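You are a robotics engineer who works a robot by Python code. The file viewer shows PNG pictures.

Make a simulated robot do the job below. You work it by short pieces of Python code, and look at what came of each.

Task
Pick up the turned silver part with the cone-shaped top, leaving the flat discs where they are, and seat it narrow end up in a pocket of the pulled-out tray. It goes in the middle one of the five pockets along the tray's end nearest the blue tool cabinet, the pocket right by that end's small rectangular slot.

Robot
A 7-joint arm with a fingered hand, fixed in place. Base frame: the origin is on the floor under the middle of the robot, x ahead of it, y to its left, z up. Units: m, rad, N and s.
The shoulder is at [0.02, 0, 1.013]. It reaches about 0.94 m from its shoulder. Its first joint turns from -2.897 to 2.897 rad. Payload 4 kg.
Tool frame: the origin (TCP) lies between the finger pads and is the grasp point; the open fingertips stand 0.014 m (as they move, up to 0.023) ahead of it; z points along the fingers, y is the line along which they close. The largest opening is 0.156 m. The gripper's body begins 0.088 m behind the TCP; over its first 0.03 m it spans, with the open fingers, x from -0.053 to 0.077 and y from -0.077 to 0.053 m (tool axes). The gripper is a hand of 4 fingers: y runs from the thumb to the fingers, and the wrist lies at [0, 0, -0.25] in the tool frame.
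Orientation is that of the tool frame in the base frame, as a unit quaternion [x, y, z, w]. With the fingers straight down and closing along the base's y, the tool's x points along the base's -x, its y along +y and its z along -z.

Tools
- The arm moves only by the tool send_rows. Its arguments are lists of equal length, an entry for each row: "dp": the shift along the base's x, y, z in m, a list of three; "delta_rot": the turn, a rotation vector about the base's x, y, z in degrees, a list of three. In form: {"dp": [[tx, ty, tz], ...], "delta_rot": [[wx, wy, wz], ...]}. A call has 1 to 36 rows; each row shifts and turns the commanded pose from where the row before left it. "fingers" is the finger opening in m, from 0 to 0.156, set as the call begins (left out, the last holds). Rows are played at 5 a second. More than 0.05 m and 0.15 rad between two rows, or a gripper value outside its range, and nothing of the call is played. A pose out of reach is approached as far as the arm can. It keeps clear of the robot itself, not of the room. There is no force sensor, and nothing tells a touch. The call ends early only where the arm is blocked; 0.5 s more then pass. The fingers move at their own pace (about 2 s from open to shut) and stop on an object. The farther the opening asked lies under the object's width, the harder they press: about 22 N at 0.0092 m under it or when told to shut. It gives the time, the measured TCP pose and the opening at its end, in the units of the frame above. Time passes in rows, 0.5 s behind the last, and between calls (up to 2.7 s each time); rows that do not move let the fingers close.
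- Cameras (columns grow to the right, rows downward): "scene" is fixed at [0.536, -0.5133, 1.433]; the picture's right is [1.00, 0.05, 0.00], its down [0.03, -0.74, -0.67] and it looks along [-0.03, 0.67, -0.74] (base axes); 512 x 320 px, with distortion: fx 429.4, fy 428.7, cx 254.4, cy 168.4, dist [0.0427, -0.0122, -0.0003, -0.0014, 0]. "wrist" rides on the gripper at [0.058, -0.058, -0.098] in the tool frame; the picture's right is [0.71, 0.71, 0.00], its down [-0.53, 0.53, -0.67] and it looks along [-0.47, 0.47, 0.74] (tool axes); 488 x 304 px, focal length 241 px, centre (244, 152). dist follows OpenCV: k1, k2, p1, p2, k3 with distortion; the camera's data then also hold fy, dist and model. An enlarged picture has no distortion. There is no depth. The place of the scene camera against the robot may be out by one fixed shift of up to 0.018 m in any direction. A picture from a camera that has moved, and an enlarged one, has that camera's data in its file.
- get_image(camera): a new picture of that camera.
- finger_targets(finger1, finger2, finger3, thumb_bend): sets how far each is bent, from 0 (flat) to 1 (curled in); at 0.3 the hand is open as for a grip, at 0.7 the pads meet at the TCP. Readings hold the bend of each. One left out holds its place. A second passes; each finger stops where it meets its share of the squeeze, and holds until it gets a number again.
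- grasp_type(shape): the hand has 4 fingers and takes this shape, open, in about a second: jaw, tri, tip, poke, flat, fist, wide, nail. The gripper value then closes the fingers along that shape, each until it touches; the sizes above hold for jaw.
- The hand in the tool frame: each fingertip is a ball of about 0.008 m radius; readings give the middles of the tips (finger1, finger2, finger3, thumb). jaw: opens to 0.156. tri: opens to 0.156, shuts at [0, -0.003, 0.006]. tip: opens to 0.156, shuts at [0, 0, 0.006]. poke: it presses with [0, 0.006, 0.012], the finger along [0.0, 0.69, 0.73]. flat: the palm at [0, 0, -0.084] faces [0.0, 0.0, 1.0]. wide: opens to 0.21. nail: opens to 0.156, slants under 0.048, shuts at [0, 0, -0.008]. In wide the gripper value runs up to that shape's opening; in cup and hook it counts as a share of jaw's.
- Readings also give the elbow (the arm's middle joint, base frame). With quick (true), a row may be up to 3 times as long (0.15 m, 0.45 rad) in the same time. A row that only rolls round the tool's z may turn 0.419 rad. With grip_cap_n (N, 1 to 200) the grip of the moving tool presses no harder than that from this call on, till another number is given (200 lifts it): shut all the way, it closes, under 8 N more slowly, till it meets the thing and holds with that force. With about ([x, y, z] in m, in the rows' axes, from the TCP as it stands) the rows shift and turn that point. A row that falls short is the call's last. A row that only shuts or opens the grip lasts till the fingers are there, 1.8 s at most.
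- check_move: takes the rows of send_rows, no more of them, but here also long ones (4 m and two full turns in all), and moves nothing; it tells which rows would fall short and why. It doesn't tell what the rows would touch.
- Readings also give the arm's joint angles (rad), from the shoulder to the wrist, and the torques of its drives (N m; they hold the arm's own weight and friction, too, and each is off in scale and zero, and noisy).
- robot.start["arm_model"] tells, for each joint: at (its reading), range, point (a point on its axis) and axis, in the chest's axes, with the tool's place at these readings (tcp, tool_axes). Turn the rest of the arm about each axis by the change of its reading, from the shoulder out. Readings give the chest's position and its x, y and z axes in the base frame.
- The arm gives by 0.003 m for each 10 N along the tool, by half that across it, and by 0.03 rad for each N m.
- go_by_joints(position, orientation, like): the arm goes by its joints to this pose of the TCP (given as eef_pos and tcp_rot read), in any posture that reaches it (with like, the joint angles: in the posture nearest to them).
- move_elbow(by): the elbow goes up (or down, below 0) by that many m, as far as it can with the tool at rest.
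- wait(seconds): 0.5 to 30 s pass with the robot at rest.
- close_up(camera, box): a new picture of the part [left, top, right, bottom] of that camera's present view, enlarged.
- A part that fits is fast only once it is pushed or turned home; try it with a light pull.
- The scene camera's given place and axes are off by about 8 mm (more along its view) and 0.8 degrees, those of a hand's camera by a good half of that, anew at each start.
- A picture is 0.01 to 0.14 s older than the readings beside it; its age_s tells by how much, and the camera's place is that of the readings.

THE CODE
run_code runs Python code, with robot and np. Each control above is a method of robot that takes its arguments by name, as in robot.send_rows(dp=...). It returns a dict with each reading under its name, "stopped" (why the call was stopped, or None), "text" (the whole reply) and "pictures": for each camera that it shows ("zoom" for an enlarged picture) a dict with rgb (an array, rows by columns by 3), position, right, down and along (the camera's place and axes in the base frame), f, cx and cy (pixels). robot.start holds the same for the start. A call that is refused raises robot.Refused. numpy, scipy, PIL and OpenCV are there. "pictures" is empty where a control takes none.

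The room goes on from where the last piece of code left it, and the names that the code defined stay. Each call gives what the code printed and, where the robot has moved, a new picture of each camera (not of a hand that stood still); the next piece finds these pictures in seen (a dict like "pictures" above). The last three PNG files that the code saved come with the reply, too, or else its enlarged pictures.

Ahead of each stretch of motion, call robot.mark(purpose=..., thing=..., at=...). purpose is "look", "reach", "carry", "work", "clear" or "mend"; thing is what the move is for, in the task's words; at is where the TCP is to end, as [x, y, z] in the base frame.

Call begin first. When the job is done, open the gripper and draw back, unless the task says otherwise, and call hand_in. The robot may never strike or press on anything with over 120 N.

Request:
begin()

```text
The code runs in /workdir/runs/start0.
t: 0.0
eef_pos: [0.3402, -0.2659, 0.8574]
tcp_rot: [-0.001, 1.0, 0.0, 0.0]
gripper_width: 0.1558
shape: jaw
bend: [0.3, 0.3, 0.3, 0.3]
fingertips: [[0.086, -0.0002, 0.0066], [-0.0007, 0.0864, 0.0059], [-0.0864, 0.0001, 0.0053], [0.0001, -0.0851, 0.0051]]
joint angles: [0.668, 0.253, -0.03, 2.035, 0.01, 0.853, -2.274]
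joint torques: [0.23, -11.26, -1.07, -6.14, 0.04, 0.15, 0.09]
elbow: [0.1139, -0.0758, 1.3168]
chest position: [0.0, -0.0008, 1.0131]
chest axes: [[1.0, 0.0002, 0.0], [-0.0002, 1.0, 0.0], [0.0, 0.0, 1.0]]
at 0 s; pictures: scene, wrist
```

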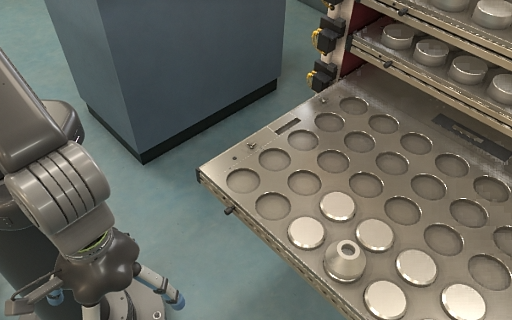

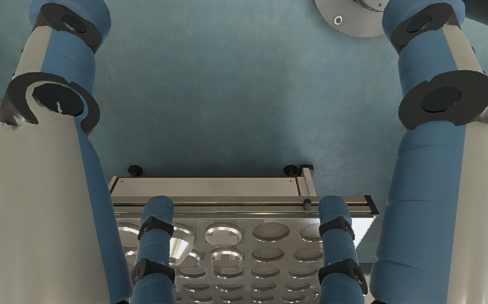

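```python
import numpy as np, cv2
from PIL import Image
print(robot.start.keys())
for k,v in robot.start['pictures'].items():
    print(k,{a:(b if a!='rgb' else b.shape) for a,b in v.items()})
print(robot.start['arm_model'])
z1=robot.close_up(camera='scene',box=[190,80,400,230])
z2=robot.close_up(camera='scene',box=[290,210,410,300])
print({a:(b if a!='rgb' else b.shape) for a,b in z1['pictures']['zoom'].items()})
print(z1['text'])
```

```text
dict_keys(['stopped', 'text', 't', 'eef_pos', 'tcp_rot', 'gripper_width', 'shape', 'bend', 'fingertips', 'joint angles', 'joint torques', 'elbow', 'chest position', 'chest axes', 'pictures', 'arm_model'])
scene {'position': array([ 0.536 , -0.5133,  1.433 ]), 'right': array([0.9989, 0.0467, 0.    ]), 'down': array([ 0.0348, -0.7431, -0.6683]), 'along': array([-0.0312,  0.6675, -0.7439]), 'f': 429.4, 'cx': 254.4, 'cy': 168.4, 'fy': 428.7, 'dist': array([ 0.0427, -0.0122, -0.0003, -0.0014,  0.    ]), 'model': 'radial', 'age_s': 0.017, 'rgb': (320, 512, 3)}
wrist {'position': array([ 0.2815, -0.3261,  0.9564]), 'right': array([-0.7065,  0.7077, -0.0013]), 'down': array([0.5263, 0.5267, 0.6675]), 'along': array([ 0.4731,  0.4709, -0.7446]), 'f': 241.1, 'cx': 244.0, 'cy': 152.0, 'age_s': 0.047, 'rgb': (304, 488, 3)}
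{'at': [0.66846, 0.2529, -0.02915, 2.03523, 0.00977, 0.85364, -2.27399], 'range': [[-2.86234, 2.86234], [-1.46608, 2.05949], [-2.56563, 2.56563], [0.03491, 2.56563], [-2.86234, 2.86234], [-2.00713, 0.95993], [-3.00197, 3.00197]], 'point': [[0.02, 0.0, -0.1647], [0.02, 0.0, 0.0], [0.0392, -0.0152, 0.0946], [0.1116, -0.0737, 0.306], [0.1976, -0.1461, 0.2575], [0.34, -0.2668, 0.0946], [0.34, -0.2668, 0.0246]], 'axis': [[0.0, 0.0, -1.0], [0.6197, 0.7848, 0.0], [0.1964, -0.1551, 0.9682], [0.6416, 0.767, -0.0073], [0.575, -0.4872, -0.6573], [0.6465, 0.7629, 0.0], [0.0, 0.0001, -1.0]], 'slides': [False, False, False, False, False, False, False], 'tcp': [0.34, -0.2668, -0.1557], 'tool_axes': [[-1.0, -0.0002, 0.0], [-0.0002, 1.0, 0.0001], [0.0, 0.0001, -1.0]]}
{'position': array([ 0.536 , -0.5133,  1.433 ]), 'right': array([0.9989, 0.0467, 0.    ]), 'down': array([ 0.0348, -0.7431, -0.6683]), 'along': array([-0.0312,  0.6675, -0.7439]), 'f': 916.2, 'cx': 169.7, 'cy': 188.4, 'age_s': 0.017, 'rgb': (320, 512, 3)}
2.13 times; it has an f, cx and cy of its own
at 0 s; pictures: 002_zoom.png, 003_zoom.png
```

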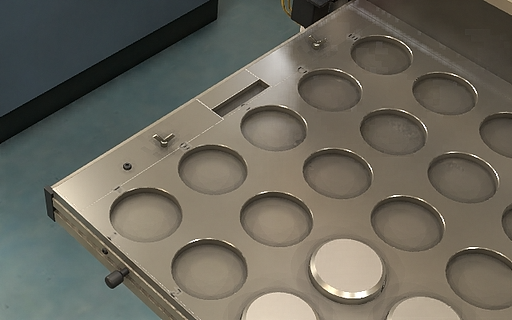

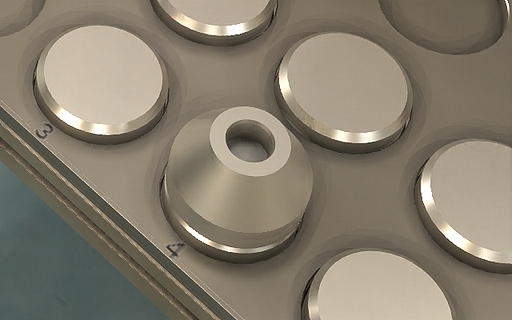

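```python
Z={}
Z['w1']=robot.close_up(camera='wrist',box=[110,190,250,290])['pictures']['zoom']
Z['w2']=robot.close_up(camera='wrist',box=[230,190,390,300])['pictures']['zoom']
Z['s1']=robot.close_up(camera='scene',box=[302,230,388,286])['pictures']['zoom']
Z['s0']=z1['pictures']['zoom']; Z['s2']=z2['pictures']['zoom']
for k in ['w1','w2','s1']:
    Image.fromarray(Z[k]['rgb']).resize((Z[k]['rgb'].shape[1]*2,Z[k]['rgb'].shape[0]*2),Image.LANCZOS).save(k+'.png')
    print(k,{a:(b if a!='rgb' else b.shape) for a,b in Z[k].items()})
```

```text
w1 {'position': array([ 0.2815, -0.3261,  0.9564]), 'right': array([-0.7065,  0.7077, -0.0013]), 'down': array([0.5263, 0.5267, 0.6675]), 'along': array([ 0.4731,  0.4709, -0.7446]), 'f': 732.8, 'cx': 438.6, 'cy': -115.5, 'age_s': 0.047, 'rgb': (304, 488, 3)}
w2 {'position': array([ 0.2815, -0.3261,  0.9564]), 'right': array([-0.7065,  0.7077, -0.0013]), 'down': array([0.5263, 0.5267, 0.6675]), 'along': array([ 0.4731,  0.4709, -0.7446]), 'f': 666.2, 'cx': 61.6, 'cy': -105.0, 'age_s': 0.047, 'rgb': (304, 488, 3)}
s1 {'position': array([ 0.536 , -0.5133,  1.433 ]), 'right': array([0.9989, 0.0467, 0.    ]), 'down': array([ 0.0348, -0.7431, -0.6683]), 'along': array([-0.0312,  0.6675, -0.7439]), 'f': 2457.3, 'cx': -261.0, 'cy': -351.9, 'age_s': 0.017, 'rgb': (320, 512, 3)}
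at 0 s; pictures: w1.png, w2.png, s1.png
```

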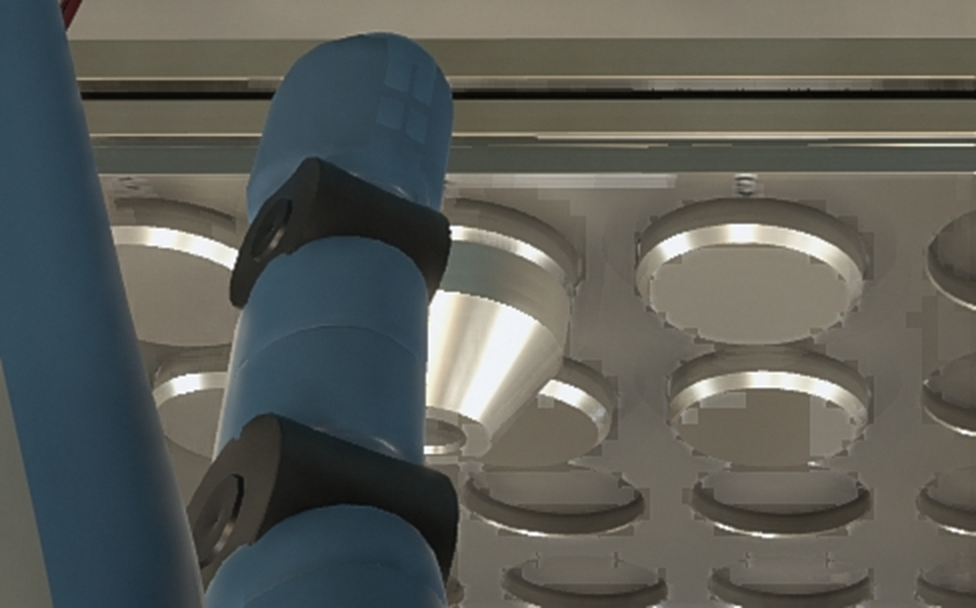

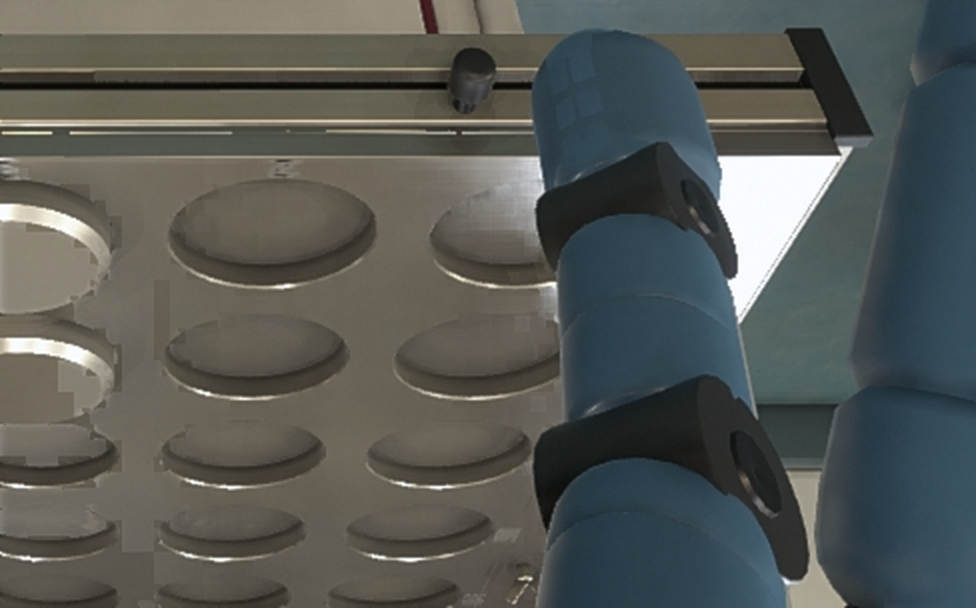

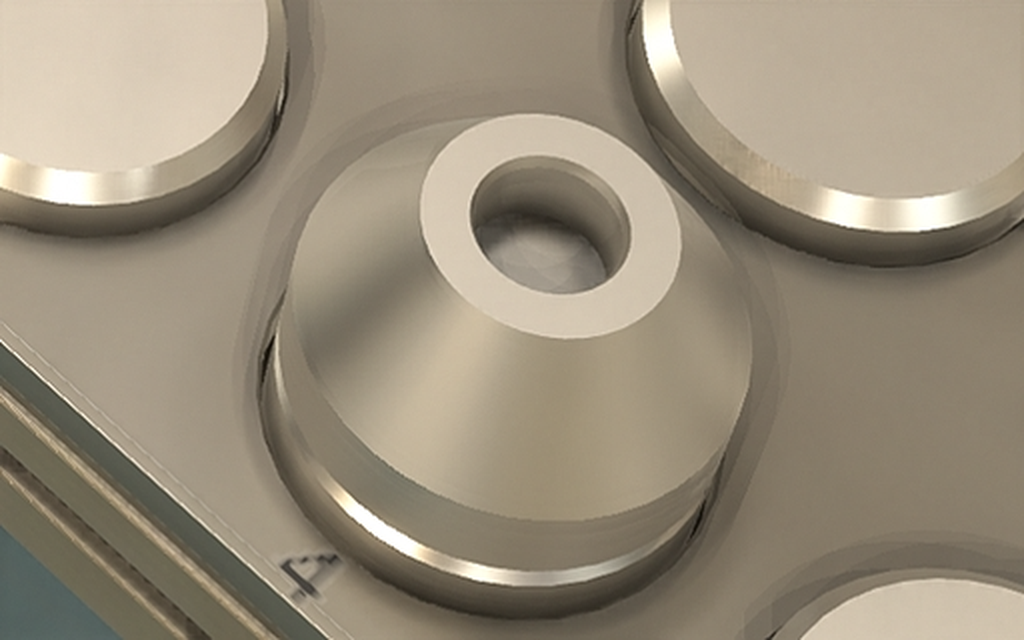

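```python
def ray(cam,u,v):
    if 'dist' in cam:
        K=np.array([[cam['f'],0,cam['cx']],[0,cam['fy'],cam['cy']],[0,0,1]])
        x,y=cv2.undistortPoints(np.array([[[u,v]]],float),K,cam['dist'])[0,0]
    else:
        x=(u-cam['cx'])/cam['f']; y=(v-cam['cy'])/cam['f']
    d=cam['right']*x+cam['down']*y+cam['along']
    return cam['position'],d/np.linalg.norm(d)
def tri(*rays):
    A=np.zeros((3,3));b=np.zeros(3)
    for p,d in rays:
        M=np.eye(3)-np.outer(d,d);A+=M;b+=M@p
    X=np.linalg.solve(A,b)
    return X,[np.linalg.norm(np.cross(X-p,d)) for p,d in rays]
def onz(cam,u,v,z):
    p,d=ray(cam,u,v); return p+d*(z-p[2])/d[2]
def proj(cam,X):
    X=np.atleast_2d(X)-cam['position']
    x=X@cam['right'];y=X@cam['down'];z=X@cam['along']
    x=x/z;y=y/z
    if 'dist' in cam:
        k1,k2,p1,p2,k3=cam['dist'];r2=x*x+y*y;s=1+k1*r2+k2*r2*r2
        x,y=x*s+2*p1*x*y+p2*(r2+2*x*x),y*s+p1*(r2+2*y*y)+2*p2*x*y
        return np.c_[cam['cx']+cam['f']*x,cam['cy']+cam['fy']*y]
    return np.c_[cam['cx']+cam['f']*x,cam['cy']+cam['f']*y]
s0=Z['s0'];w2=Z['w2']
pairs={'A2':((209.5,268),(272,233)),'B2':((276.5,218),(256,356)),'C2':((337.5,173),(243,455)),'D2':((393,131),(232,532)),
'C1':((274,128),(448,455)),'D1':((330,90),(420,532)),'B1':((212.5,169),(485,356))}
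for k,(a,b) in pairs.items():
    print(k,*tri(ray(s0,*a),ray(w2,b[0]/2,b[1]/2)))
print('cone top',tri(ray(Z['s1'],551/2,225/2),ray(Z['w1'],432/2,432/2)))
```

```text
A2 [0.5522497  0.02640205 0.70857686] [np.float64(0.005985398612280065), np.float64(0.005985398612280235)]
B2 [0.61998387 0.09453991 0.70829673] [np.float64(0.005599450616374196), np.float64(0.005599450616374433)]
C2 [0.68707725 0.16103017 0.70931116] [np.float64(0.004814072765052833), np.float64(0.004814072765052764)]
D2 [0.7543118  0.22868976 0.70894132] [np.float64(0.004999306506183516), np.float64(0.00499930650618338)]
C1 [0.62145327 0.22795965 0.70872263] [np.float64(0.004855723244586773), np.float64(0.004855723244586625)]
D1 [0.68882597 0.29685078 0.7076176 ] [np.float64(0.00421915889061273), np.float64(0.004219158890612867)]
B1 [0.55376461 0.16128235 0.70785135] [np.float64(0.0057229944130378465), np.float64(0.005722994413037705)]
cone top (array([ 0.68499537, -0.10628652,  0.76532081]), [np.float64(0.004556281716801673), np.float64(0.004556281716801571)])
at 0 s; pictures: none, as the robot has not moved
```

```python
Z['t']=robot.close_up(camera='scene',box=[260,110,346,164])['pictures']['zoom']
Z['a']=robot.close_up(camera='scene',box=[215,163,305,225])['pictures']['zoom']
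def up(img,name,s=2):
    Image.fromarray(img).resize((img.shape[1]*s,img.shape[0]*s),Image.LANCZOS).save(name)
up(Z['t']['rgb'],'t.png');up(Z['a']['rgb'],'a.png');up(robot.start['pictures']['scene']['rgb'],'sc.png',3)
```

```text
at 0 s; pictures: t.png, a.png, sc.png
```

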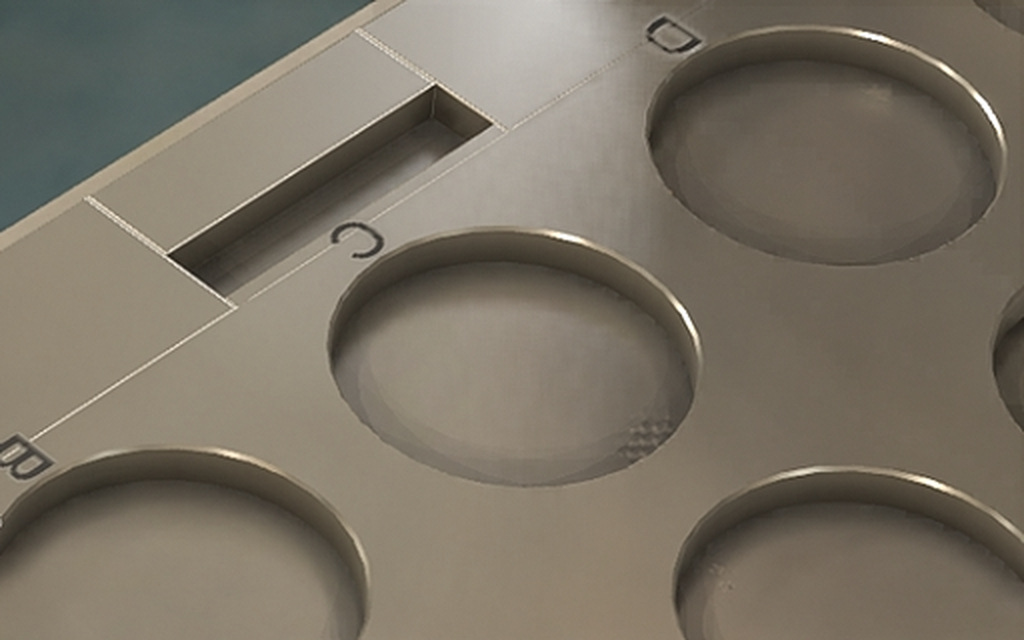

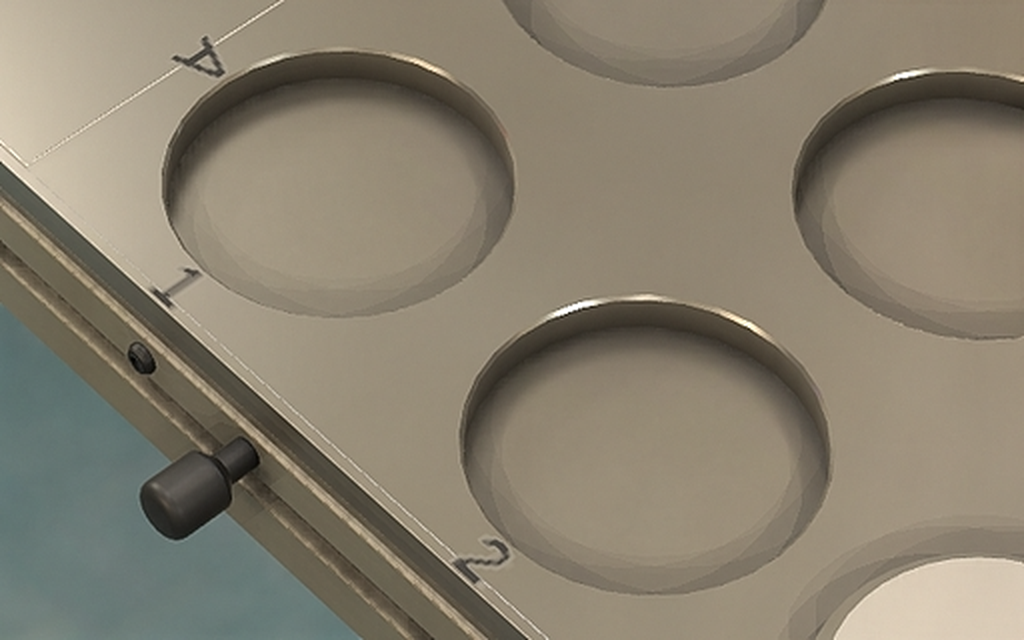

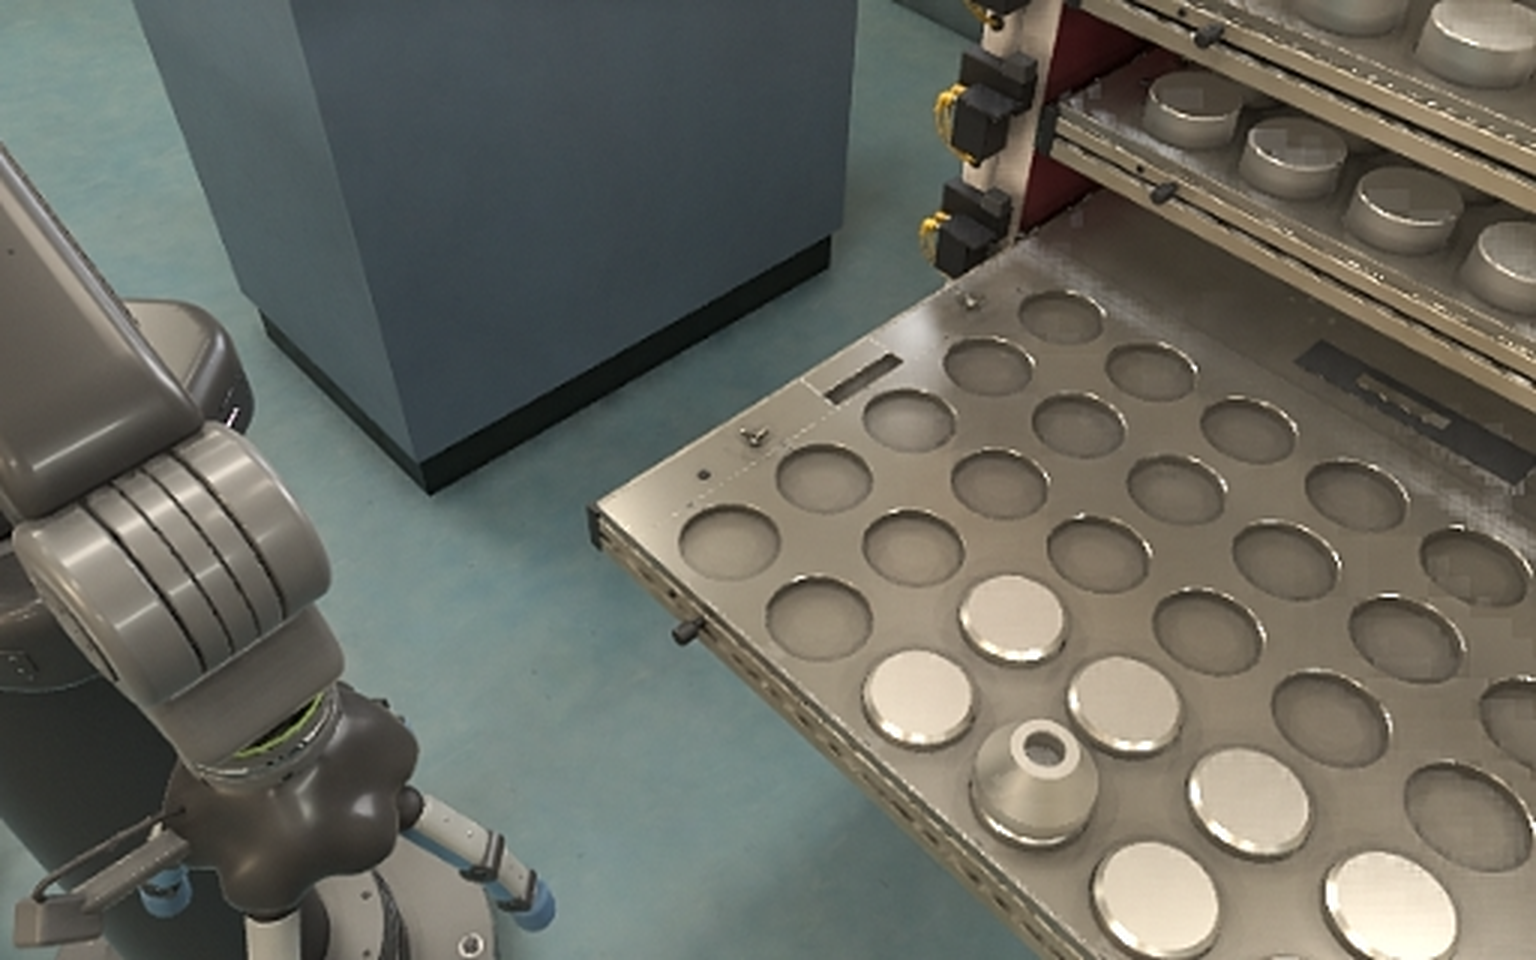

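```python
from scipy.optimize import least_squares
from scipy.ndimage import map_coordinates, gaussian_filter, gaussian_filter1d
from scipy.spatial.transform import Rotation as Rot
SC=robot.start['pictures']['scene']
def circ(c,r,th,ax=None):
    return np.c_[c[0]+r*np.cos(th),c[1]+r*np.sin(th),np.full(len(th),c[2])]
TH=np.linspace(0,2*np.pi,720,endpoint=False)
def bbox(cam,c,r):
    p=proj(cam,circ(c,r,TH)); return np.array([p[:,0].min(),p[:,0].max(),p[:,1].min(),p[:,1].max()])
man={'C1':('t',[328,704,226,487]),'D1':('t',[645,1007,25,266]),'A1':('a',[162,516,47,317]),'A2':('a',[460,832,294,595])}
P0={}
for k,(z,b) in man.items():
    b=(np.array(b)+.5)/2-.5
    c=onz(Z[z],b[:2].mean(),b[2:].mean(),0.708)
    s=least_squares(lambda p:bbox(Z[z],[p[0],p[1],0.708],p[2])-b,[c[0],c[1],0.036])
    P0[k]=s.x;print(k,s.x.round(4),s.fun.round(2))
print(P0['D1']-P0['A1'],P0['A2']-P0['A1'])
# part profile
s1=Z['s1']
b=(np.array([420,682,113,339])+.5)/2-.5
u=(P0['D1']-P0['A1'])[:2]/3; v=np.array([u[1],-u[0]])
A4=P0['A1'][:2]+3*v; print('A4',A4,np.linalg.norm(u),np.degrees(np.arctan2(u[1],u[0])))
s=least_squares(lambda p:bbox(s1,[p[0],A4[1],p[1]],p[2])-b,[A4[0],.76,.017]);print(s.x,s.fun)
```

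```text
C1 [0.6191 0.2356 0.0382] [ 0.15 -0.15 -0.22  0.21]
D1 [0.6867 0.3028 0.0381] [ 0.07 -0.07 -0.1   0.1 ]
A1 [0.4825 0.1008 0.038 ] [-0.01  0.01  0.01 -0.01]
A2 [0.5495 0.0337 0.0381] [-0.33  0.33  0.42 -0.4 ]
[2.04230843e-01 2.01978728e-01 1.40729922e-04] [ 6.70621851e-02 -6.70786389e-02  8.34335236e-05]
A4 [ 0.68445353 -0.10341777] 0.09574598555689665 44.682342855328635
[0.68336074 0.76964208 0.02012383] [-0.05059717  0.05034395  0.05966798 -0.0575998 ]
at 0 s; pictures: none, as the robot has not moved
```

```python
def gridc(g,i,j): # i row (A=0), j column (1 -> 0); g: x,y,z,yaw,pu,pv
    u=np.array([np.cos(g[3]),np.sin(g[3])]);v=np.array([u[1],-u[0]])
    p=np.array(g[:2])+i*g[4]*u+j*g[5]*v
    return np.array([p[0],p[1],g[2]])
g0=[0.4825,0.1008,0.708,np.radians(44.7),0.0957,0.0949]
empt=[(0,0),(0,1),(1,0),(1,1),(2,0),(2,1),(2,2),(2,3),(2,4),(2,5),(3,0),(3,1),(3,2),(3,3),(3,4),(4,0),(4,1),(4,2),(4,3)]
ZS={}
for ij in empt:
    p=proj(SC,gridc(g0,*ij))[0]
    l=int(np.clip(p[0]-43,0,512-86));t=int(np.clip(p[1]-27,0,320-54))
    ZS[ij]=robot.close_up(camera='scene',box=[l,t,l+86,t+54])['pictures']['zoom']
def gray(c): return c['rgb'].astype(float).mean(2)
def edgepts(cam,c,r,win=0.003,n=72,mode='outer',thr=1.2,sig=0.8):
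    G=gaussian_filter(gray(cam),sig);out=[]
    rs=np.linspace(r-win,r+win,61)
    for t in np.linspace(0,2*np.pi,n,endpoint=False):
        prof=0
        for dt in (-.02,0,.02):
            X=np.c_[c[0]+rs*np.cos(t+dt),c[1]+rs*np.sin(t+dt),np.full(61,c[2])]
            p=proj(cam,X);prof=prof+map_coordinates(G,[p[:,1],p[:,0]],order=1,mode='nearest')/3
        p=proj(cam,np.c_[c[0]+rs*np.cos(t),c[1]+rs*np.sin(t),np.full(61,c[2])])
        if p.min()<1 or p[:,0].max()>G.shape[1]-2 or p[:,1].max()>G.shape[0]-2: continue
        st=np.linalg.norm(p[-1]-p[0])/60
        d=np.abs(np.gradient(gaussian_filter1d(prof,1)))/st
        pk=[k for k in range(2,59) if d[k]>=d[k-1] and d[k]>d[k+1] and d[k]>max(thr,0.3*d.max())]
        if not pk: continue
        k=pk[-1] if mode=='outer' else max(pk,key=lambda k:d[k])
        out.append(p[k])
    return np.array(out)
CS={}
for ij in empt:
    cam=ZS[ij];c=gridc(g0,*ij);r=0.038
    for win in (0.005,0.003,0.002):
        e=edgepts(cam,c,r,win)
        X=np.array([onz(cam,*p,0.708) for p in e])
        s=least_squares(lambda p:np.hypot(X[:,0]-p[0],X[:,1]-p[1])-p[2],[c[0],c[1],r],loss='cauchy',f_scale=0.0003)
        c=np.array([s.x[0],s.x[1],.708]);r=s.x[2]
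    CS[ij]=(c,r,e[np.abs(s.fun)<0.0007])
    print(ij,c.round(4),round(r,4),len(e),np.median(abs(s.fun)).round(5),((c-gridc(g0,*ij))*1000).round(1))
im=ZS[(2,0)]['rgb'].copy();im=cv2.resize(im,None,fx=2,fy=2)
for p in CS[(2,0)][2]: cv2.circle(im,tuple(int(round(x*2+.5)) for x in p),2,(255,0,0),-1)
Image.fromarray(im).save('o.png')
```

```text
(0, 0) [0.4826 0.1007 0.708 ] 0.0382 72 0.00012 [ 0.1 -0.1  0. ]
(0, 1) [0.5497 0.0335 0.708 ] 0.0382 72 0.00012 [0.4 0.2 0. ]
(1, 0) [0.5509 0.1683 0.708 ] 0.0381 72 0.00016 [0.3 0.2 0. ]
(1, 1) [0.6178 0.1012 0.708 ] 0.0381 72 0.00016 [0.5 0.5 0. ]
(2, 0) [0.6188 0.2357 0.708 ] 0.0381 72 0.00012 [0.2 0.3 0. ]
(2, 1) [0.6856 0.1686 0.708 ] 0.038 72 0.00013 [0.3 0.6 0. ]
(2, 2) [0.7523 0.1017 0.708 ] 0.0379 72 0.00011 [0.2 1.2 0. ]
(2, 3) [0.8189 0.0347 0.708 ] 0.0379 72 0.00012 [0.1 1.6 0. ]
(2, 4) [ 0.8855 -0.0323  0.708 ] 0.0378 72 0.0001 [-0.1  2.1  0. ]
(2, 5) [ 0.9519 -0.0992  0.708 ] 0.0379 69 0.00014 [-0.4  2.6  0. ]
(3, 0) [0.6867 0.3029 0.708 ] 0.038 72 0.00017 [0.1 0.1 0. ]
(3, 1) [0.7534 0.236  0.708 ] 0.0379 72 0.00016 [0.1 0.7 0. ]
(3, 2) [0.8199 0.1688 0.708 ] 0.0378 72 0.00015 [-0.2  1.   0. ]
(3, 3) [0.8864 0.1019 0.708 ] 0.0378 72 0.00012 [-0.4  1.6  0. ]
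(3, 4) [0.9527 0.035  0.708 ] 0.0378 72 0.00012 [-0.9  2.1  0. ]
(4, 0) [0.7545 0.3698 0.708 ] 0.0378 72 0.00014 [-0.1 -0.3  0. ]
(4, 1) [0.8209 0.3028 0.708 ] 0.0378 72 0.00015 [-0.4  0.2  0. ]
(4, 2) [0.8874 0.2358 0.708 ] 0.0378 72 0.00013 [-0.7  0.7  0. ]
(4, 3) [0.9536 0.169  0.708 ] 0.0377 72 0.00011 [-1.2  1.3  0. ]
at 0 s; pictures: o.png
```

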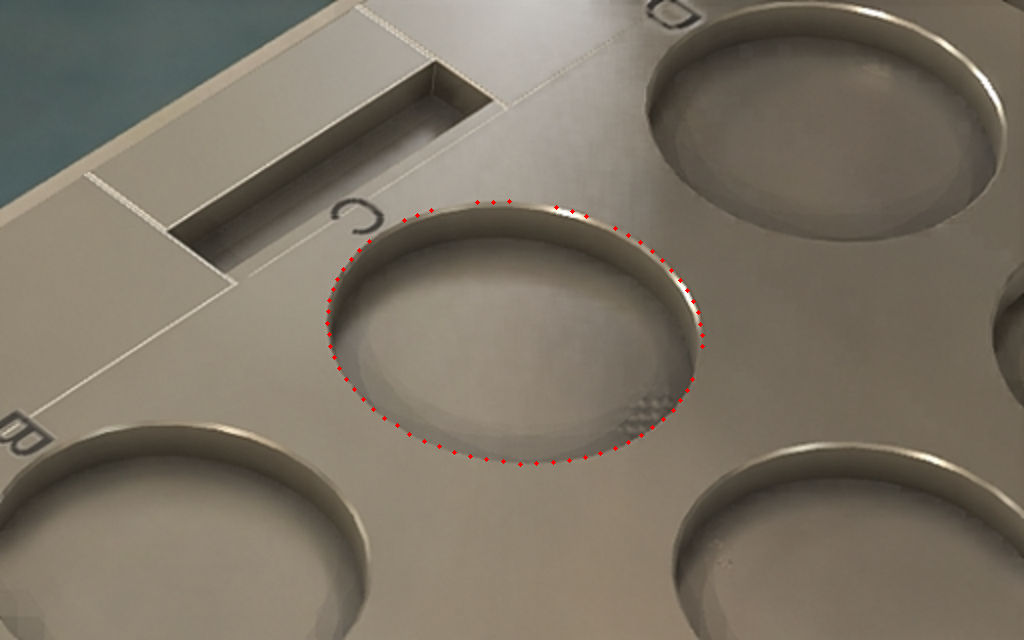

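```python
def corr(cam,dp,dr):
    c=dict(cam);R=Rot.from_rotvec(dr).as_matrix()
    c['position']=cam['position']+dp
    for k in ('right','down','along'): c[k]=R@cam[k]
    return c
def backz(cam,P,z):
    d=np.outer((P[:,0]-cam['cx'])/cam['f'],cam['right'])+np.outer((P[:,1]-cam['cy'])/cam['f'],cam['down'])+cam['along']
    return cam['position']+d*((z-cam['position'][2])/d[:,2])[:,None]
def res_s(p):
    g=[p[0],p[1],.708,p[2],p[3],p[4]];out=[]
    for ij in empt:
        cam=corr(ZS[ij],np.zeros(3),[p[6],p[7],0]);X=backz(cam,CS[ij][2],.708);c=gridc(g,*ij)
        out.append(np.hypot(*(X-c)[:,:2].T)-p[5])
    return np.concatenate(out)/0.0002
s=least_squares(res_s,[.4825,.1008,.78,.095,.095,.038,0,0],loss='soft_l1',x_scale=.01)
print(s.x.round(5),np.degrees(s.x[[2,6,7]]),np.std(s.fun))
ps=s.x;gs=[ps[0],ps[1],.708,ps[2],ps[3],ps[4]]
cS=lambda cam:corr(cam,np.zeros(3),[ps[6],ps[7],0])
A4=gridc(gs,0,3);print('A4',A4,'C1',gridc(gs,2,0))
c1=cS(s1)
h=lambda a:(np.array(a,float)+.5)/2-.5
def fitcirc(cam,pts,cxy,z0,r0):
    pts=h(pts)
    s=least_squares(lambda p:np.hypot(*(backz(cam,pts,p[0])[:,:2]-cxy[:2]).T)-p[1],[z0,r0]);return s.x.round(4),(s.fun*1000).round(2)
print('top',fitcirc(c1,[(420,210),(682,240),(530,113),(568,339)],A4,.77,.02))
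print('shoulder',fitcirc(c1,[(290,290),(752,360),(570,520),(400,455),(690,480),(320,375)],A4,.735,.035))
print('lower cyl edge',fitcirc(c1,[(540,569),(400,525),(660,545),(330,468)],A4,.72,.035))
print('chamfer low',fitcirc(c1,[(535,585),(390,543),(640,568),(325,490)],A4,.72,.035))
print('bottom',fitcirc(c1,[(530,617),(380,575),(650,590),(262,390),(290,490)],A4,.708,.037))
im=cv2.resize(s1['rgb'],None,fx=2,fy=2,interpolation=cv2.INTER_CUBIC)
def draw(im,cam,c,r,col,s=2,step=8):
    for p in proj(cam,circ(c,r,TH[::step])): cv2.circle(im,tuple(int(round((x+.5)*s-.5)) for x in p),1,col,-1)
draw(im,c1,A4,ps[5],(255,0,0))
Image.fromarray(im).save('o.png')
```

```text
[ 0.49014  0.10435  0.78689  0.09681  0.09487  0.03833  0.00318 -0.01046] [45.08557784  0.18218476 -0.59907911] 1.041016095759597
A4 [ 0.69170015 -0.09660541  0.708     ] C1 [0.62685108 0.24147163 0.708     ]
top (array([0.765 , 0.0204]), array([-0.38,  0.35, -0.09,  0.12]))
shoulder (array([0.7407, 0.037 ]), array([ 0.13, -0.43,  1.23, -1.41,  1.05, -0.57]))
lower cyl edge (array([0.7328, 0.0419]), array([ 0.57, -0.08,  0.13, -0.62]))
chamfer low (array([0.7257, 0.0414]), array([ 0.08,  0.11,  0.09, -0.28]))
bottom (array([0.7087, 0.0383]), array([-0.11, -0.33,  1.23, -0.78, -0.01]))
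at 0 s; pictures: o.png
```

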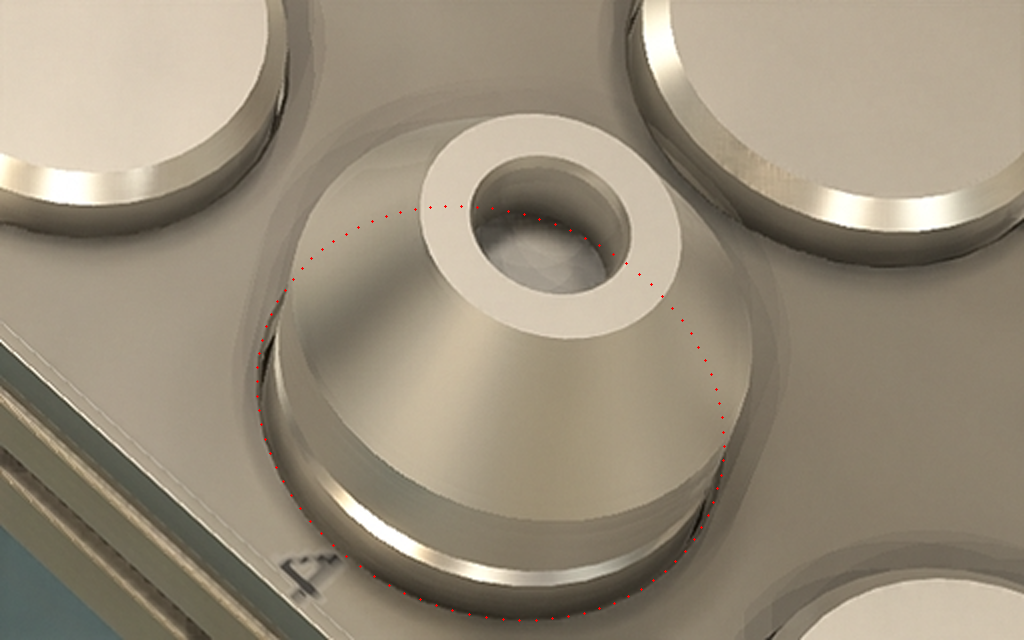

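```python
Z['d']=robot.close_up(camera='scene',box=[280,208,366,262])['pictures']['zoom']
Z['p']=robot.close_up(camera='scene',box=[315,245,375,285])['pictures']['zoom']
Z['w3']=robot.close_up(camera='wrist',box=[150,215,232,266])['pictures']['zoom']
up(Z['d']['rgb'],'d.png',3);up(Z['p']['rgb'],'p.png',3);up(Z['w3']['rgb'],'w3.png',3)
for k in ('d','p','w3'): print(k,Z[k]['f'],Z[k]['cx'],Z[k]['cy'])
```

```text
d 2545.4 -150.2 -234.7
p 3442.3 -468.5 -613.1
w3 1434.6 559.4 -374.7
at 0 s; pictures: d.png, p.png, w3.png
```

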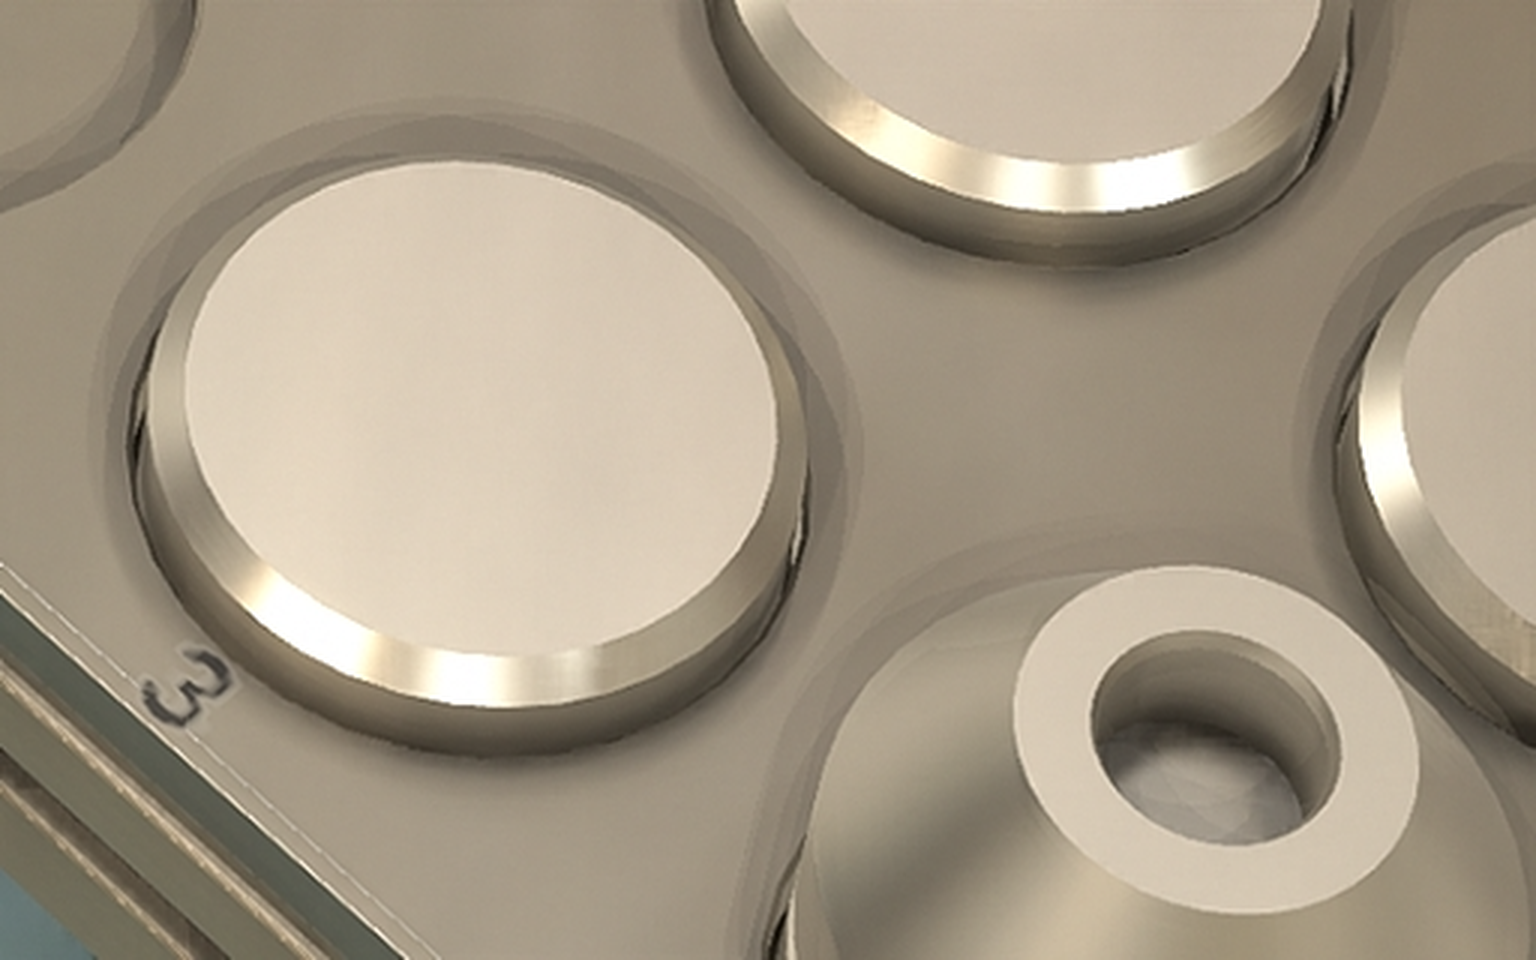

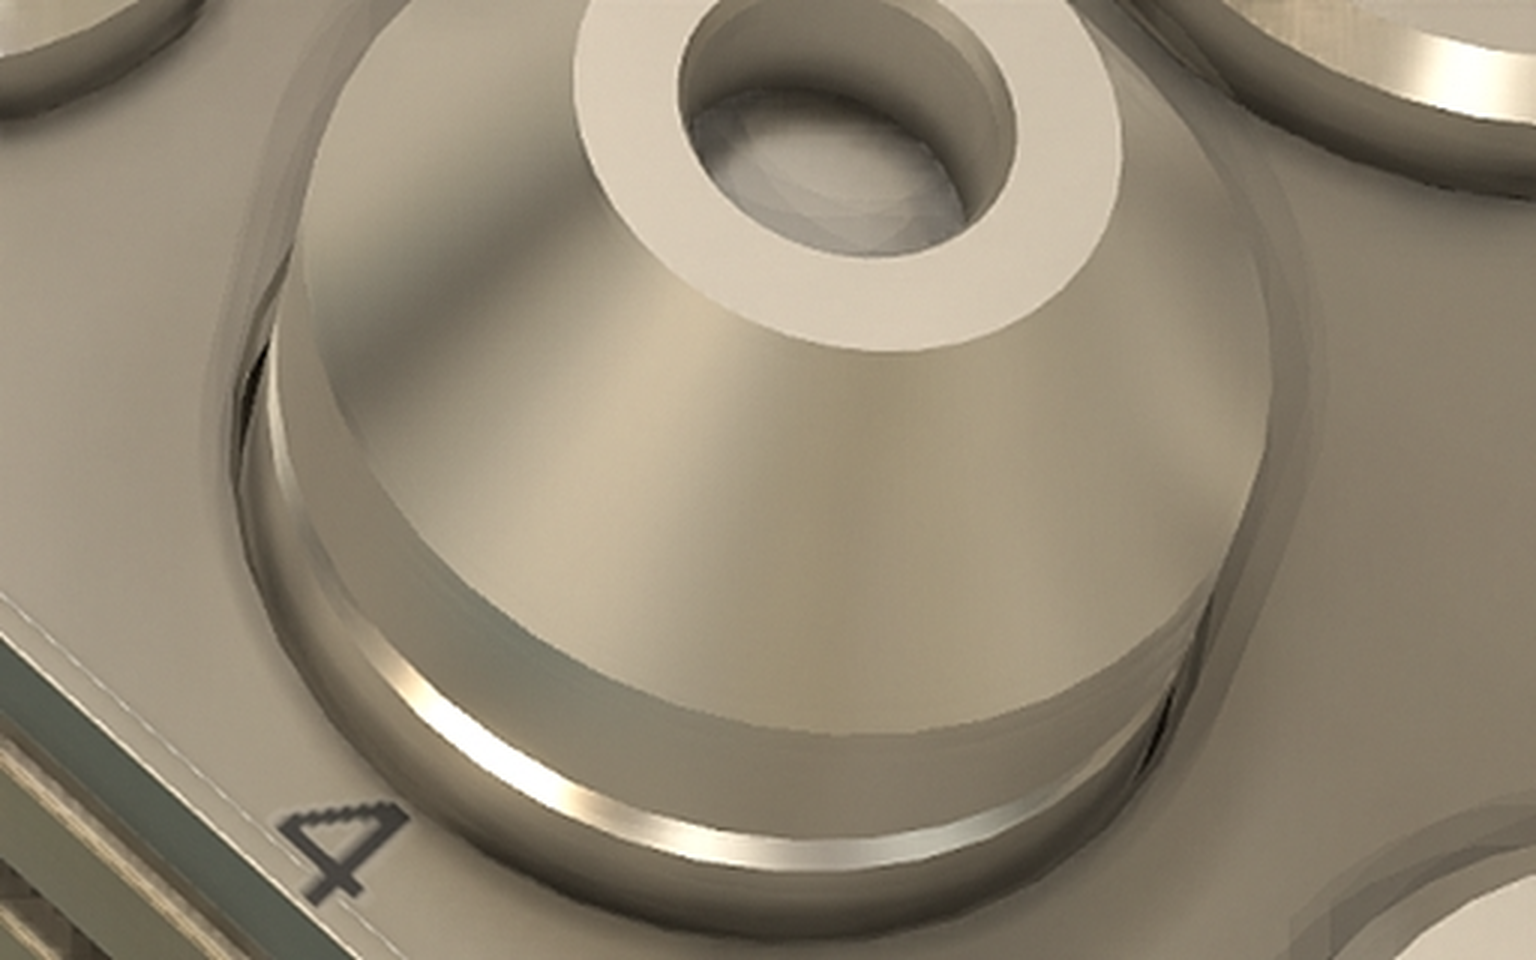

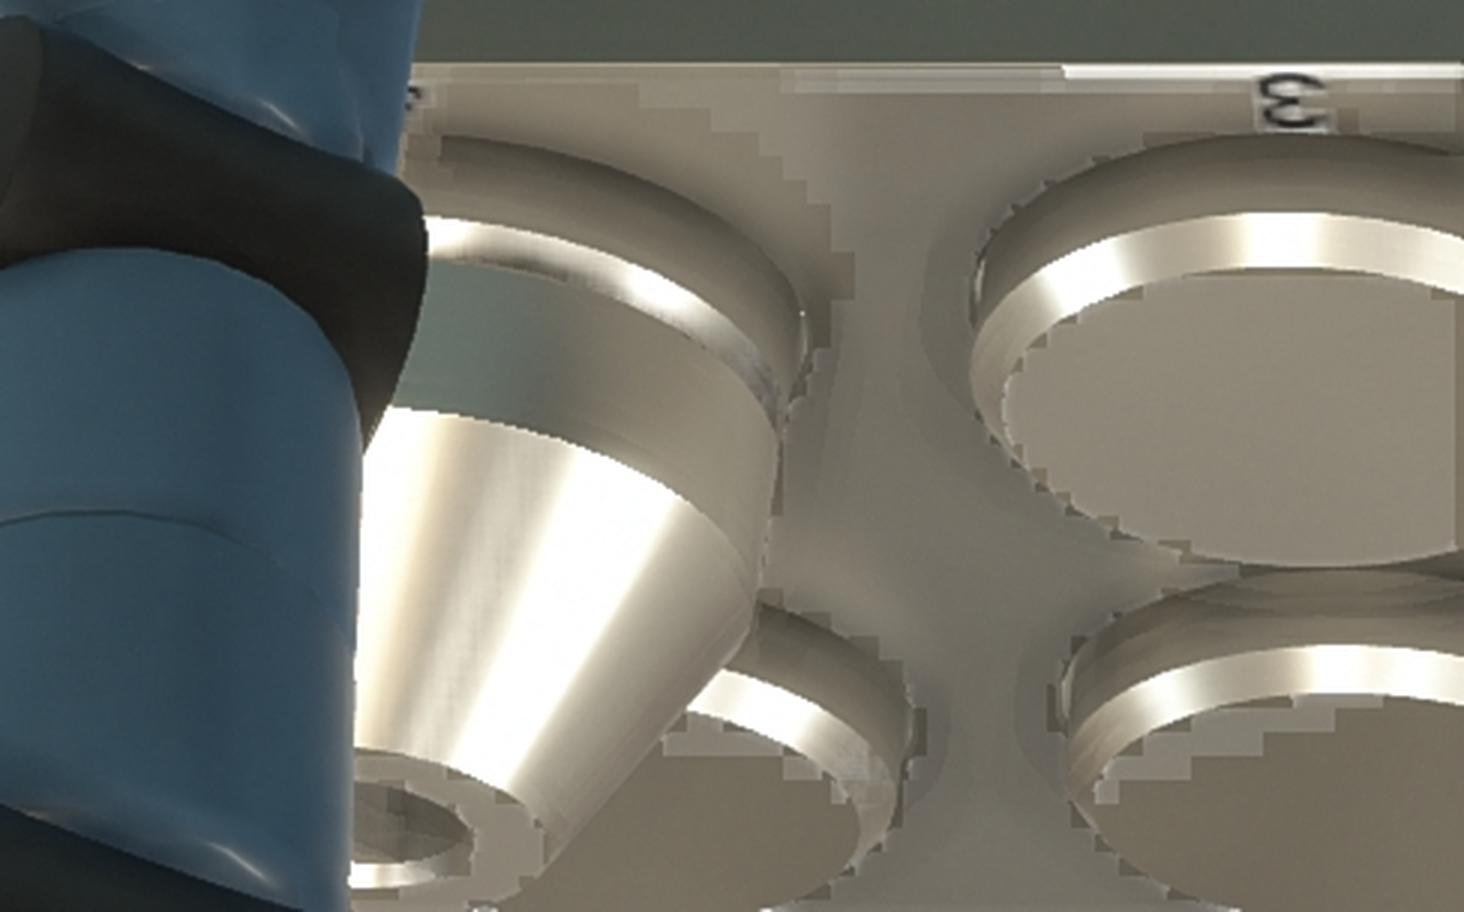

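```python
h3=lambda a:(np.array(a,float)+.5)/3-.5
cd=cS(Z['d']);cp=cS(Z['p'])
A3=gridc(gs,0,2)
def fit3(cam,pts,z,c0,r0):
    pts=h3(pts);X=backz(cam,pts,z)
    s=least_squares(lambda p:np.hypot(*(X[:,:2]-p[:2]).T)-p[2],[c0[0],c0[1],r0]);return ((s.x[:2]-c0[:2])*1000).round(1),s.x[2].round(4),np.abs(s.fun*1000).max().round(2)
dtop=[(185,385),(778,430),(460,161),(505,655),(263,558),(377,637),(610,643),(700,590),(260,222),(680,235)]
for z in (.718,.720,.722,.724): print('disc top',z,fit3(cd,dtop,z,A3,.033))
dlow=[(148,410),(807,450),(500,708),(362,684),(240,605),(620,694),(730,628),(175,520)]
for z in (.714,.716,.718,.720): print('disc chamfer low',z,fit3(cd,dlow,z,A3,.033))
sh=[(302,250),(345,405),(430,570),(560,668),(700,720),(860,735),(1050,700),(1180,610),(1250,490),(1272,370)]
for z in (.736,.738,.740,.742): print('shoulder',z,fit3(cp,sh,z,A4,.036))
lo=[(300,520),(370,640),(440,700),(570,785),(700,826),(820,839),(980,818),(1090,760),(1150,700)]
for z in (.720,.722,.724): print('part bottom',z,fit3(cp,lo,z,A4,.036))
cl=[(268,420),(300,570),(415,715),(560,813),(700,860),(810,871),(960,852),(1080,792)]
for z in (.716,.718,.720): print('chamfer low',z,fit3(cp,cl,z,A4,.036))
tp=[(1013,710),(1419,760),(1190,566),(1245,914),(1085,857),(1360,872),(1070,605),(1350,635)]
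for z in (.762,.765,.768): print('top',z,fit3(cd,tp,z,A4,.02))
# pocket depth, from the floor's far edge of C1
ct=cS(Z['t']);C1=gridc(gs,2,0)
fl=h([(500,261),(420,273),(600,283),(660,325),(370,303)])
for z in (.700,.698,.696): print(z,np.hypot(*(backz(ct,fl,z)-C1)[:,:2].T).round(4))
```

```text
disc top 0.718 (array([0.5, 1.4]), np.float64(0.0332), np.float64(0.51))
disc top 0.72 (array([0.2, 0.1]), np.float64(0.0331), np.float64(0.5))
disc top 0.722 (array([-0. , -1.3]), np.float64(0.033), np.float64(0.5))
disc top 0.724 (array([-0.3, -2.6]), np.float64(0.0329), np.float64(0.5))
disc chamfer low 0.714 (array([0.5, 0.9]), np.float64(0.0368), np.float64(0.22))
disc chamfer low 0.716 (array([ 0.2, -0.4]), np.float64(0.0367), np.float64(0.21))
disc chamfer low 0.718 (array([-0. , -1.8]), np.float64(0.0366), np.float64(0.21))
disc chamfer low 0.72 (array([-0.3, -3.1]), np.float64(0.0365), np.float64(0.21))
shoulder 0.736 (array([0.4, 0.3]), np.float64(0.0367), np.float64(0.94))
shoulder 0.738 (array([-0. , -0.9]), np.float64(0.0366), np.float64(0.94))
shoulder 0.74 (array([-0.5, -2.1]), np.float64(0.0365), np.float64(0.94))
shoulder 0.742 (array([-0.9, -3.3]), np.float64(0.0364), np.float64(0.93))
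part bottom 0.72 (array([0.3, 1.7]), np.float64(0.0378), np.float64(0.39))
part bottom 0.722 (array([-0.2,  0.5]), np.float64(0.0377), np.float64(0.39))
part bottom 0.724 (array([-0.6, -0.7]), np.float64(0.0376), np.float64(0.39))
chamfer low 0.716 (array([0.4, 0.5]), np.float64(0.0373), np.float64(0.49))
chamfer low 0.718 (array([-0. , -0.7]), np.float64(0.0372), np.float64(0.49))
chamfer low 0.72 (array([-0.4, -1.8]), np.float64(0.0371), np.float64(0.49))
top 0.762 (array([0.8, 1.8]), np.float64(0.0202), np.float64(0.43))
top 0.765 (array([ 0.1, -0.1]), np.float64(0.0201), np.float64(0.43))
top 0.768 (array([-0.6, -1.9]), np.float64(0.02), np.float64(0.42))
0.7 [0.0359 0.0361 0.0361 0.0365 0.0359]
0.698 [0.0381 0.0379 0.0381 0.0379 0.0371]
0.696 [0.0402 0.0397 0.0401 0.0393 0.0383]
at 0 s; pictures: none, as the robot has not moved
```

```python
def toolR(r): return Rot.from_quat(r['tcp_rot']).as_matrix()
def zoomat(camera,full,X,w=None):
    H,W=full['rgb'].shape[:2]
    p=proj(full,circ(X,0.045,TH[::20]));lo=p.min(0);hi=p.max(0)
    w=max(W/6,hi[0]-lo[0],(hi[1]-lo[1])*W/H);w=min(w,W);hh=w*H/W
    c=(lo+hi)/2;l=np.clip(c[0]-w/2,0,W-w);t=np.clip(c[1]-hh/2,0,H-hh)
    return robot.close_up(camera=camera,box=[int(l),int(t),int(l+w),int(t+hh)])['pictures']['zoom']
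W0=robot.start['pictures']['wrist']
gw=[0.486,0.094,0.708,np.radians(45),0.0955,0.0945]
# first guess from the wrist view alone
for k,(a,b) in pairs.items(): print(k,onz(w2,b[0]/2,b[1]/2,.708).round(4))
ZW0={ij:zoomat('wrist',W0,gridc(gw,*ij)) for ij in [(0,1),(1,1),(2,1),(2,0)]}
im=np.vstack([np.hstack([ZW0[(0,1)]['rgb'],ZW0[(1,1)]['rgb']]),np.hstack([ZW0[(2,1)]['rgb'],ZW0[(2,0)]['rgb']])])
Image.fromarray(im).save('o.png')
cur=np.array(robot.start['eef_pos'])
print(robot.check_move(dp=[list(np.array([.686,-.103,.80])-cur),[0,0,-.06],[0,0,.05],[-.065,.338,0],[0,0,-.07]],delta_rot=[[0,0,0]]*5)['text'])
```

```text
A2 [0.5519 0.0184 0.708 ]
B2 [0.6188 0.086  0.708 ]
C2 [0.6872 0.1552 0.708 ]
D2 [0.7533 0.2213 0.708 ]
C1 [0.6215 0.2206 0.708 ]
D1 [0.6868 0.2875 0.708 ]
B1 [0.5533 0.1513 0.708 ]
would fall short: row 1, 2, 3, 4, 5 (row 1: joint 6 at its end (1 is at the shoulder); short by 0.166 m and 0.0 rad; another posture of the arm reaches the last pose)
fingertips at the last pose, as now bent (base frame): [[0.535, 0.234, 0.714], [0.621, 0.32, 0.714], [0.707, 0.234, 0.714], [0.621, 0.148, 0.714]]
at 0 s; pictures: scene, wrist, o.png
```

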